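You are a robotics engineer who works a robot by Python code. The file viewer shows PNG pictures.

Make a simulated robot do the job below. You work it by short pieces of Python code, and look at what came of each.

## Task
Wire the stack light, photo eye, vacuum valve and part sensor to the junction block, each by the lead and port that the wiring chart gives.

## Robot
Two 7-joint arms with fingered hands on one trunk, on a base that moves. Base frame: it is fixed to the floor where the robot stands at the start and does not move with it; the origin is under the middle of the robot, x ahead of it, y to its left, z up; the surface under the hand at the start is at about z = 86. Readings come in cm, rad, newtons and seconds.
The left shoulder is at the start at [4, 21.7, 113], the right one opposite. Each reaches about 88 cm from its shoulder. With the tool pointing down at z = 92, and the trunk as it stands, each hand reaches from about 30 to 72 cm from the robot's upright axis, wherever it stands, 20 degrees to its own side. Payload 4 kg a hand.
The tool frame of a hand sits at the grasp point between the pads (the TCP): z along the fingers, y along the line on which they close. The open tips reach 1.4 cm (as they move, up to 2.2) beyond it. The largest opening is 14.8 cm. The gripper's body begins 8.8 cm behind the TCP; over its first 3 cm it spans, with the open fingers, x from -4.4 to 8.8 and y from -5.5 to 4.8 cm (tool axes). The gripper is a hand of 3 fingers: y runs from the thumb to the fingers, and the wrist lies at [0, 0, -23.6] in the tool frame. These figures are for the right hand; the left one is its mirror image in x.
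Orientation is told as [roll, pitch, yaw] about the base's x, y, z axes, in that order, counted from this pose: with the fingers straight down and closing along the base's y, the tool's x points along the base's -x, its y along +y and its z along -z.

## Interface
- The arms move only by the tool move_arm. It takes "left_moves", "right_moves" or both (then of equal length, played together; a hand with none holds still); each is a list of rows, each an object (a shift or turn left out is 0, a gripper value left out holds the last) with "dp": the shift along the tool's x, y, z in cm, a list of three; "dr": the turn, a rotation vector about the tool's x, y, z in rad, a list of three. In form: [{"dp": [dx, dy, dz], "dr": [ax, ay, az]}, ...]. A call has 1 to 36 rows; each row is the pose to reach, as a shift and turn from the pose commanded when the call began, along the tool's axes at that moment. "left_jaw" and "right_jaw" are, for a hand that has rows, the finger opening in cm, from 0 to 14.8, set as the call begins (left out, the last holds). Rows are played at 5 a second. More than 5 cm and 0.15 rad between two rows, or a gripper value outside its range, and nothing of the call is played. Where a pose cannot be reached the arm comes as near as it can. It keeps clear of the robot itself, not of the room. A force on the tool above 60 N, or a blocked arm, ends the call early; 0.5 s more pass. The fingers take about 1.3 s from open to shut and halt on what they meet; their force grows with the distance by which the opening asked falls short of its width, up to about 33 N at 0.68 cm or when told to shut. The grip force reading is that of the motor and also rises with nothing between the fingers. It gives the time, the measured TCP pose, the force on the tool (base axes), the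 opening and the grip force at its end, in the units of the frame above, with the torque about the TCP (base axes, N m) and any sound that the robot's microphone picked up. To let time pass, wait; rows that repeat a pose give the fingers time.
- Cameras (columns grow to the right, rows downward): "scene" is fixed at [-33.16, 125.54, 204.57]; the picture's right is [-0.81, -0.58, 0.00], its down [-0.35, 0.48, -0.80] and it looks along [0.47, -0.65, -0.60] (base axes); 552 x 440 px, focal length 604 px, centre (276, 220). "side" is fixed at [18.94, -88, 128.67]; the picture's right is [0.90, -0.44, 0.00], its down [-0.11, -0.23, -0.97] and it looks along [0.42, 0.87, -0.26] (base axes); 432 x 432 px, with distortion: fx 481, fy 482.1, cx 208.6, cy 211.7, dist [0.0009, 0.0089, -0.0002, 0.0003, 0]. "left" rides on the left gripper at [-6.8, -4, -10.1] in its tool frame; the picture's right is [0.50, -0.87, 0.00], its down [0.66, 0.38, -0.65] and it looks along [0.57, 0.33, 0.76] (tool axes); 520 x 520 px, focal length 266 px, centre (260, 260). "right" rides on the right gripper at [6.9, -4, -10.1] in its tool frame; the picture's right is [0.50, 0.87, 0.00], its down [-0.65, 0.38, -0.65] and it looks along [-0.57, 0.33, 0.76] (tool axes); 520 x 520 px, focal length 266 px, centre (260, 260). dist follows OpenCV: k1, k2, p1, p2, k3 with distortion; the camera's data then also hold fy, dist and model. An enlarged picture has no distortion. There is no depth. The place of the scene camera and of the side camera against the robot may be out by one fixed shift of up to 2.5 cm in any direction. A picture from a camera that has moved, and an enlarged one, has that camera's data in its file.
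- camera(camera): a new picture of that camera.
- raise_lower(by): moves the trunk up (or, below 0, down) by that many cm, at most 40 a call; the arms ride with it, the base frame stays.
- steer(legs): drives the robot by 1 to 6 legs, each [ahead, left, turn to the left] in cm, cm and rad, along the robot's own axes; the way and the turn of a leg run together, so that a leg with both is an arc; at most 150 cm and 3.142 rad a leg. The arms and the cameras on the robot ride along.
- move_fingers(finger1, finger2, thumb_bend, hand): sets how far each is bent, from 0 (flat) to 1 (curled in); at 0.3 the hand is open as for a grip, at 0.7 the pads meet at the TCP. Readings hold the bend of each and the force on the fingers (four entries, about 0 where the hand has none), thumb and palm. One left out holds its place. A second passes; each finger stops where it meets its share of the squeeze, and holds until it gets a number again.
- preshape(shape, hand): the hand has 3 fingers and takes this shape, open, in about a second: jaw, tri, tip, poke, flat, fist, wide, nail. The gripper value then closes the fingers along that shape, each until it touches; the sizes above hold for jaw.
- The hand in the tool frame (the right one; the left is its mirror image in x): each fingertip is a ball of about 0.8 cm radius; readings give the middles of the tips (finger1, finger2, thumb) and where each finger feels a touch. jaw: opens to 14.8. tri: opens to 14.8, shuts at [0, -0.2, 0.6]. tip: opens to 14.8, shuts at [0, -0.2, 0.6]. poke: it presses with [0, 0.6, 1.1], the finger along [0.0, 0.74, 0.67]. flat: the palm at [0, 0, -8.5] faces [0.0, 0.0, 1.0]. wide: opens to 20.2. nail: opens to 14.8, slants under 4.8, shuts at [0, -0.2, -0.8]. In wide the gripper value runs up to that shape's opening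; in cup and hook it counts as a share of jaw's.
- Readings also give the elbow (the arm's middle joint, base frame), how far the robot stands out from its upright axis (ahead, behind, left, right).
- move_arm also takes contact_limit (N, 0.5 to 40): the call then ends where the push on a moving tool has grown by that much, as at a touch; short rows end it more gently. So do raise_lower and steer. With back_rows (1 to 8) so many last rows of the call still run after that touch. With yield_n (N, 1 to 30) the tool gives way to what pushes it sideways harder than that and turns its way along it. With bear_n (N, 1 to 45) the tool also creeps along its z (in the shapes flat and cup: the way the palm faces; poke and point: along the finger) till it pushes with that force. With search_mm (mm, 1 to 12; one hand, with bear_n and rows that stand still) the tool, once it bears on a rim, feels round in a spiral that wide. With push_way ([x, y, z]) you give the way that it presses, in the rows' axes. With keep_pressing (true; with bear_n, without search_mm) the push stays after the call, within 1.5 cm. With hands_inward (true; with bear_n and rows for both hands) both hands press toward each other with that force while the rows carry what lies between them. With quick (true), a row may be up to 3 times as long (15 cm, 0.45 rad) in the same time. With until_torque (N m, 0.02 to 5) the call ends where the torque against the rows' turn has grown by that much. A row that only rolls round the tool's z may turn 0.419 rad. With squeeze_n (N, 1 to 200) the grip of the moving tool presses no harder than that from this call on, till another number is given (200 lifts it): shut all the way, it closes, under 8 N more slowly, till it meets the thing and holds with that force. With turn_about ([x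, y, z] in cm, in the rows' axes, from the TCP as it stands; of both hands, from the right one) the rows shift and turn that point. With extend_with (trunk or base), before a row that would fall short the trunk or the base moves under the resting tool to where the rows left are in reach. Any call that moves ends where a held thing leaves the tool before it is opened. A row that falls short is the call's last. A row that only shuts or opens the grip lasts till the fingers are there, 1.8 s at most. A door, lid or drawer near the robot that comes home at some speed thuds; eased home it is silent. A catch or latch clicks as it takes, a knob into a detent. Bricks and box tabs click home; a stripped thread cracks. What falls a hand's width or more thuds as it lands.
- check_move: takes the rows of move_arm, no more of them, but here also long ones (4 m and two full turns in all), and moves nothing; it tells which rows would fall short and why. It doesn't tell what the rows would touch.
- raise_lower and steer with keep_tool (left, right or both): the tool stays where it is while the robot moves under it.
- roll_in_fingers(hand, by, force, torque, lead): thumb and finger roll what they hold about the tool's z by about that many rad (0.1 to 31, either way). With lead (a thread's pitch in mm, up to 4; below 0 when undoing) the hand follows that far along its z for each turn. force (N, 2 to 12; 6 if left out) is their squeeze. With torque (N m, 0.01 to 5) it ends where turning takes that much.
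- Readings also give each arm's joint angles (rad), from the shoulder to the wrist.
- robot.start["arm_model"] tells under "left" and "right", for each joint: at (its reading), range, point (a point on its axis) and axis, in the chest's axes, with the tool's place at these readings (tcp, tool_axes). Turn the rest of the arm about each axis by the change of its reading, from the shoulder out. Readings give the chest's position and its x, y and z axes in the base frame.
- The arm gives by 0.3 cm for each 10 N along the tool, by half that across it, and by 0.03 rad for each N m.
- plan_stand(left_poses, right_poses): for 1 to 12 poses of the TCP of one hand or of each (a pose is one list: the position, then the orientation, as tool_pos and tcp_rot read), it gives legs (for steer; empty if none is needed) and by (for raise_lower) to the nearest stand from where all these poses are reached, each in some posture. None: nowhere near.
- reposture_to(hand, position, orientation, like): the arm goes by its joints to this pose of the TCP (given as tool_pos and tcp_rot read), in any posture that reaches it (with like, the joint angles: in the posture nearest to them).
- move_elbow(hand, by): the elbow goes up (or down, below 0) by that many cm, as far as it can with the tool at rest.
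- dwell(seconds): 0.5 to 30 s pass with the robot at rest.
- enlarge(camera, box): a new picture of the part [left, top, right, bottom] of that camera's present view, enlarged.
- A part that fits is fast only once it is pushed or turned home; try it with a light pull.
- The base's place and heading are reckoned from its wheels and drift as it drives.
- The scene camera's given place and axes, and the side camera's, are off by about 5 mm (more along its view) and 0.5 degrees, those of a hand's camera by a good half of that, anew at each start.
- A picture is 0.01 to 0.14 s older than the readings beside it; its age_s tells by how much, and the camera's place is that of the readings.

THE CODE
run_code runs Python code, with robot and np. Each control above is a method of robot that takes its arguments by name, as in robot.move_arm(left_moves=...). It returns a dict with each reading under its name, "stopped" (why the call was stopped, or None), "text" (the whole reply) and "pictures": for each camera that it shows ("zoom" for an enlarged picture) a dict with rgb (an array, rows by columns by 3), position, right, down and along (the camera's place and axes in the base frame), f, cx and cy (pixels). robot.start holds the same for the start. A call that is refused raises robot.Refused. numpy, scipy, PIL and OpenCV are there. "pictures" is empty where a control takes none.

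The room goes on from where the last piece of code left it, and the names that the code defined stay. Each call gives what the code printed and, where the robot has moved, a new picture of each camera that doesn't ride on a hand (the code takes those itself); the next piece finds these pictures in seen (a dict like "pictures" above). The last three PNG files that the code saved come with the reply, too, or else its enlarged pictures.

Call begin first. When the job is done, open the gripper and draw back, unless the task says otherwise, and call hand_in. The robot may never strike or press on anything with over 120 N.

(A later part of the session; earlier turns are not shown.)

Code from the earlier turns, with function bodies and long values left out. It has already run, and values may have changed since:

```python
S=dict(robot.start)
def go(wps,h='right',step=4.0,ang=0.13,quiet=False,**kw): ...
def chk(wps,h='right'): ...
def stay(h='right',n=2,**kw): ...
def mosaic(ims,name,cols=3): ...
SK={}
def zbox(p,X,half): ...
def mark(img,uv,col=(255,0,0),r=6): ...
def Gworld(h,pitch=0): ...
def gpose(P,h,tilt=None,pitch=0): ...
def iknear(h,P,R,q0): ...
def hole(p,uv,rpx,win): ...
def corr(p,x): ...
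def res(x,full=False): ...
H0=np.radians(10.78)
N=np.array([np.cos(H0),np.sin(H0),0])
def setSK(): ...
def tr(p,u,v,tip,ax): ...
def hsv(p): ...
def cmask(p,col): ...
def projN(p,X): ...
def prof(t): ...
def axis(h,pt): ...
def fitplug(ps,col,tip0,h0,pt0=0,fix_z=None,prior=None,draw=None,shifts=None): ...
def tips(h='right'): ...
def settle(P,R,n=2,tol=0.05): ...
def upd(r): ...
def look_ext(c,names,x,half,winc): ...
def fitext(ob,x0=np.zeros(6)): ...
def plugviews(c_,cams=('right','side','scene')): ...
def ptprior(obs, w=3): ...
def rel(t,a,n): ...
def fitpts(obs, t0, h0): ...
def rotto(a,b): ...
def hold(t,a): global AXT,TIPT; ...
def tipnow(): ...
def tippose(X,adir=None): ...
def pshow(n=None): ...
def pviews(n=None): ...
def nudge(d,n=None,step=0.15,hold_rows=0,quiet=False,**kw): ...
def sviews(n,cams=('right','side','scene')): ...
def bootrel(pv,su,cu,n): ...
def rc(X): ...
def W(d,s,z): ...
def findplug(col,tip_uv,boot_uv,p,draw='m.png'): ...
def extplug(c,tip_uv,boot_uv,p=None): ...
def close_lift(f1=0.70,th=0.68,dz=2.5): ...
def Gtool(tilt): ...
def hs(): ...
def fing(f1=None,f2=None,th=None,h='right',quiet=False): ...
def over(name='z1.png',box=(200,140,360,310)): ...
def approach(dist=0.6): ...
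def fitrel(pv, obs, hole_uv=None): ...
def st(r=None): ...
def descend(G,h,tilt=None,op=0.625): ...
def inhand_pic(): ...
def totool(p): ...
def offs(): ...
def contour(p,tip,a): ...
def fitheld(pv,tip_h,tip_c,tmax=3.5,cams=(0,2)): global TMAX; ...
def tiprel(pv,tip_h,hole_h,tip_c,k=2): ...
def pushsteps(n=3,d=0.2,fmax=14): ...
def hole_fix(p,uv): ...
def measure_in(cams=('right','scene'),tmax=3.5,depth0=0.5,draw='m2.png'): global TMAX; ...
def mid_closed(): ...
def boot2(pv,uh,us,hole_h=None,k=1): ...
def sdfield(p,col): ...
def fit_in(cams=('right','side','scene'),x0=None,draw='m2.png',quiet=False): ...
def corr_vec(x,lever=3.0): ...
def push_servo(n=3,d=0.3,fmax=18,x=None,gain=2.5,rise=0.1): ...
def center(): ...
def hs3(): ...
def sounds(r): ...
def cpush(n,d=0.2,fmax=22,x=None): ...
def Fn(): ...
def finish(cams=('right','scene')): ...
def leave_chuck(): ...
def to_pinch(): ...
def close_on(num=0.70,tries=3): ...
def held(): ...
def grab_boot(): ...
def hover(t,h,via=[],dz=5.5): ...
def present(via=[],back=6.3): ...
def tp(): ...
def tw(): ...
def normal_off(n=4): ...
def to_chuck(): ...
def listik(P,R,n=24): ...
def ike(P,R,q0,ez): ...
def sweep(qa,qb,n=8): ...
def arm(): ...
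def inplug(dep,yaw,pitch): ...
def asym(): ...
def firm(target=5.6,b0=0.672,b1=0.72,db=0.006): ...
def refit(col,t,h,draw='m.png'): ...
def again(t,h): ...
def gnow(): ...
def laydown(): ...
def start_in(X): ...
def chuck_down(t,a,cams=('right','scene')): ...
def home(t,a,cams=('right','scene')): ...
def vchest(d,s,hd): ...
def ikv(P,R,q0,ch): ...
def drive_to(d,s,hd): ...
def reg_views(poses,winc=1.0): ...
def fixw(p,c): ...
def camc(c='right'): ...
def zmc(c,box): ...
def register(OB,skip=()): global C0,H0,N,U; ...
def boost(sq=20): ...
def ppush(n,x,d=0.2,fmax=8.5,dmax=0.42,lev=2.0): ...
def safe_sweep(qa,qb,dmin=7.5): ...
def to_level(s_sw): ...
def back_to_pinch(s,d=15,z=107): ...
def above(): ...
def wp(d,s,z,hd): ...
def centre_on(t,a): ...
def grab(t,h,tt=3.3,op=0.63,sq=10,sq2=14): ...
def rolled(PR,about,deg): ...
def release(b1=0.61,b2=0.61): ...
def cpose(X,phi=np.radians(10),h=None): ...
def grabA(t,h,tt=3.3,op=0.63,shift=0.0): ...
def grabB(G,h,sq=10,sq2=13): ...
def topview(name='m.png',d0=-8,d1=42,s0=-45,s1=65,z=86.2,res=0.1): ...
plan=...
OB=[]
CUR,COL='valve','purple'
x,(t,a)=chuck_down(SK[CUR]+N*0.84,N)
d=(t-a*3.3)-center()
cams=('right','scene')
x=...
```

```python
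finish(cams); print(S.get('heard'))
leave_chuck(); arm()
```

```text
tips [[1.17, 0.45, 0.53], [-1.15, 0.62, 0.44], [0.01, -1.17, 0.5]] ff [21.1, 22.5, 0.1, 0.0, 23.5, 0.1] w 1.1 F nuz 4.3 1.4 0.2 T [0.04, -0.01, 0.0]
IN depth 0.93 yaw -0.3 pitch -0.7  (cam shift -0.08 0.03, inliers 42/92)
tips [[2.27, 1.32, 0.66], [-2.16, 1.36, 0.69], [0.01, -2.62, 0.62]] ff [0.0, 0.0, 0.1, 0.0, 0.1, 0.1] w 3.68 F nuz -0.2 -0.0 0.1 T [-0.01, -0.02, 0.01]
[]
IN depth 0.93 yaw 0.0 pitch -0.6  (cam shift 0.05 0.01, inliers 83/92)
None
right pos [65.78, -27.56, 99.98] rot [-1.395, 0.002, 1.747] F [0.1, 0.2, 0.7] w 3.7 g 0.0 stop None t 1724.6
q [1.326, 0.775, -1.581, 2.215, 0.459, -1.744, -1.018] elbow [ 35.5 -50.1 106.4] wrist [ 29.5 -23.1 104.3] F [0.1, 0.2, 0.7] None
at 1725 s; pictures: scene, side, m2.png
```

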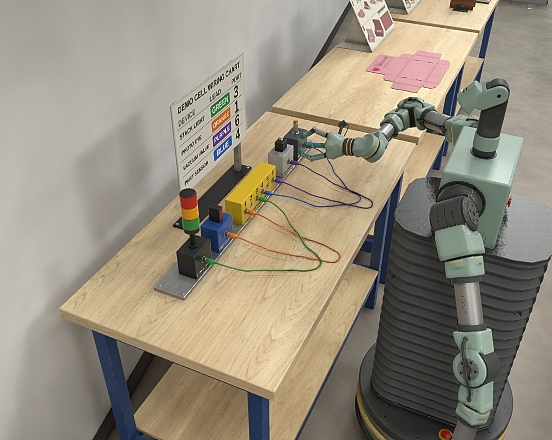

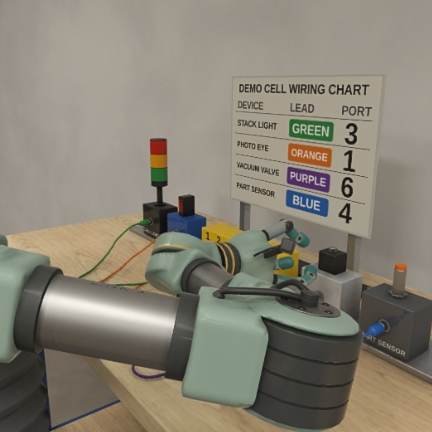

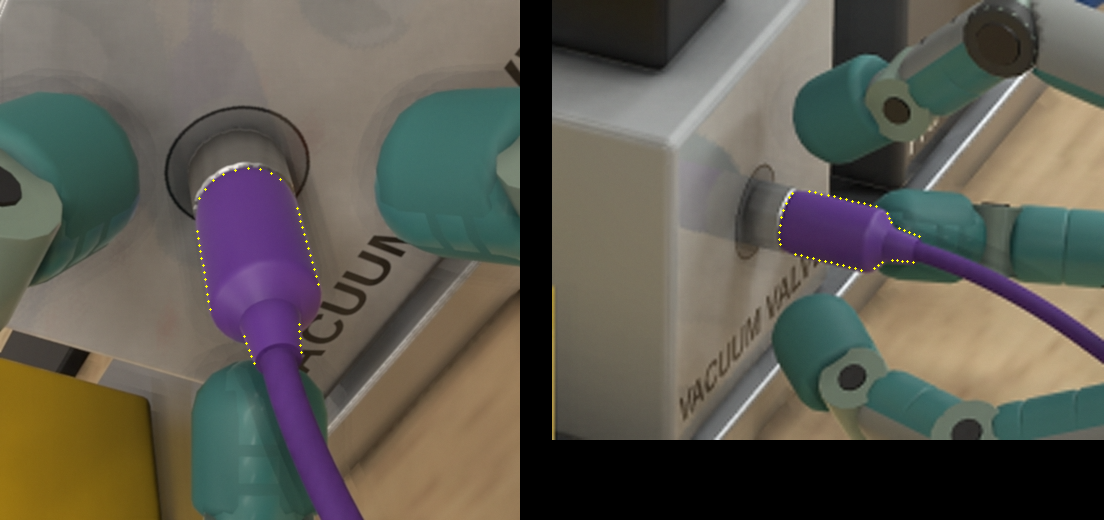

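```python
w=[cpose(W(11,-18,104))]
r=chk(w); assert 'fall short' not in r['text']
go(w,step=2.5,ang=0.1,quiet=True)
upd(robot.raise_lower(by=10)); arm()
drive_to(91,-5,H0); drive_to(91,30,H0)
stay(n=4,right_jaw=14,squeeze_n=200); upd(robot.dwell(seconds=5)); print(S.get('heard'),S['right_grip_width'],S['left_grip_width'])
ims=[]
for CUR,COL in plan:
    print(CUR,COL,end=' ')
    fit_in(cams=('side','scene'),draw=None)
    ims.append(plugviews(SK[CUR]-N*1.5,('side',))[0]['rgb'])
mosaic(ims,'m.png',4)
mosaic([zmc('side',[40,60,432,400])['rgb'],zmc('scene',[140,90,400,320])['rgb']],'m2.png',2)
```

```text
every row is in reach
right fingertips at the last pose, as now bent (base frame): [[60.2, -25.6, 102.7], [59.4, -21.1, 102.7], [60.5, -23.2, 106.6]]
q [1.286, 0.614, -1.426, 2.405, 0.777, -2.244, -0.892] elbow [ 32.7 -45.7 114.4] wrist [ 35.2 -17.7 118.4] F [0.0, 0.4, 0.3] None
[-23.861010392453284, 0.08969805030911271, -0.007391558947868304]
clock: 1730.5
left_tool_pos: [-45.01, 30.31, 48.82]
left_tcp_rot: [0.173, -0.031, 1.248]
left_force: [0.6, -0.2, 0.0]
left_ft_torque: [-0.02, 0.0, -0.01]
left_grip_width: 14.78
left_grasp_force: 0.1
l
[-20.7, -25.11, 0.176] [90.7  -5.29  0.  ] None
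[-0.3648070562787735, 35.28664115912114, 0.0036084410521317056]
clock: 1733.3
left_tool_pos: [-51.77, 64.65, 48.79]
left_tcp_rot: [0.172, -0.033, 1.251]
left_force: [0.3, 0.4, 0.3]
left_ft_torque: [0.02, 0.01, -0.01]
left_grip_width: 14.78
left_grasp_force: 0.0
le
[-26.67, 9.13, 0.18] [90.46 29.47  0.  ] None
None 13.96 14.78
stack green IN depth 0.92 yaw -0.1 pitch -1.0  (cam shift -0.00 -0.00, inliers 86/86)
eye orange IN depth 0.90 yaw 1.0 pitch 0.4  (cam shift -0.02 -0.02, inliers 85/86)
1 orange IN depth 0.91 yaw 0.6 pitch 0.6  (cam shift 0.00 -0.00, inliers 82/86)
3 green IN depth 0.90 yaw -0.2 pitch 0.6  (cam shift -0.00 -0.00, inliers 73/86)
4 blue IN depth 0.90 yaw -0.3 pitch -0.8  (cam shift -0.00 0.00, inliers 61/86)
6 purple IN depth 0.92 yaw 0.6 pitch 0.2  (cam shift -0.00 -0.00, inliers 57/86)
valve purple IN depth 0.91 yaw -0.0 pitch -0.7  (cam shift -0.00 0.00, inliers 78/92)
sensor blue IN depth 0.93 yaw -0.3 pitch 1.2  (cam shift -0.01 -0.01, inliers 85/92)
at 1741 s; pictures: scene, side, m.png, m2.png
```

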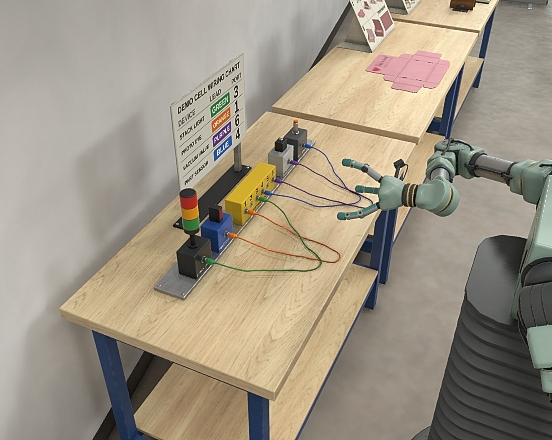

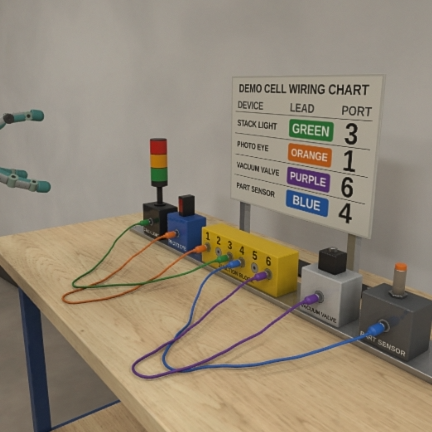

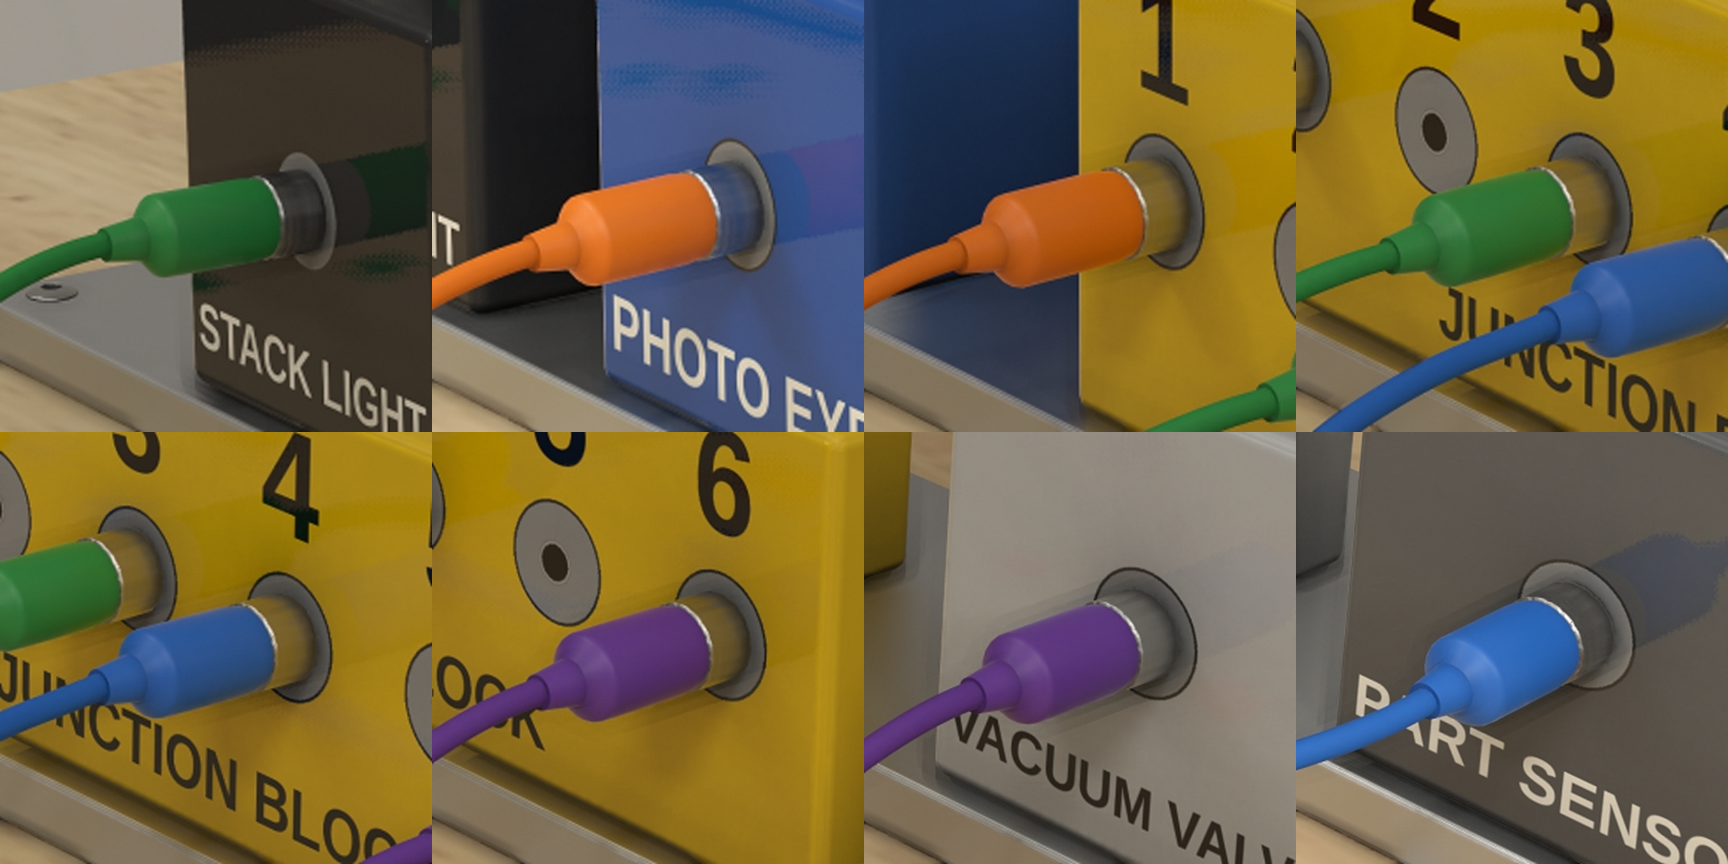

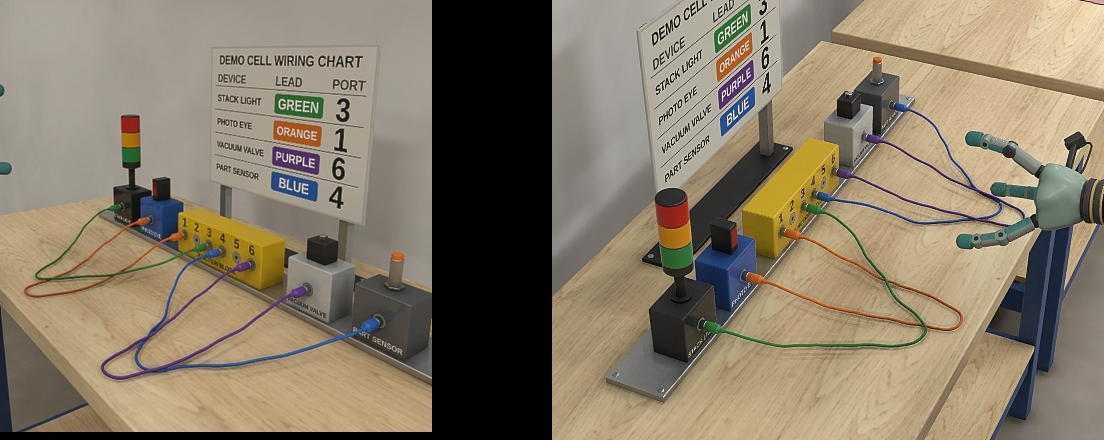

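Request:
hand_in()

```text
Handed in.
```

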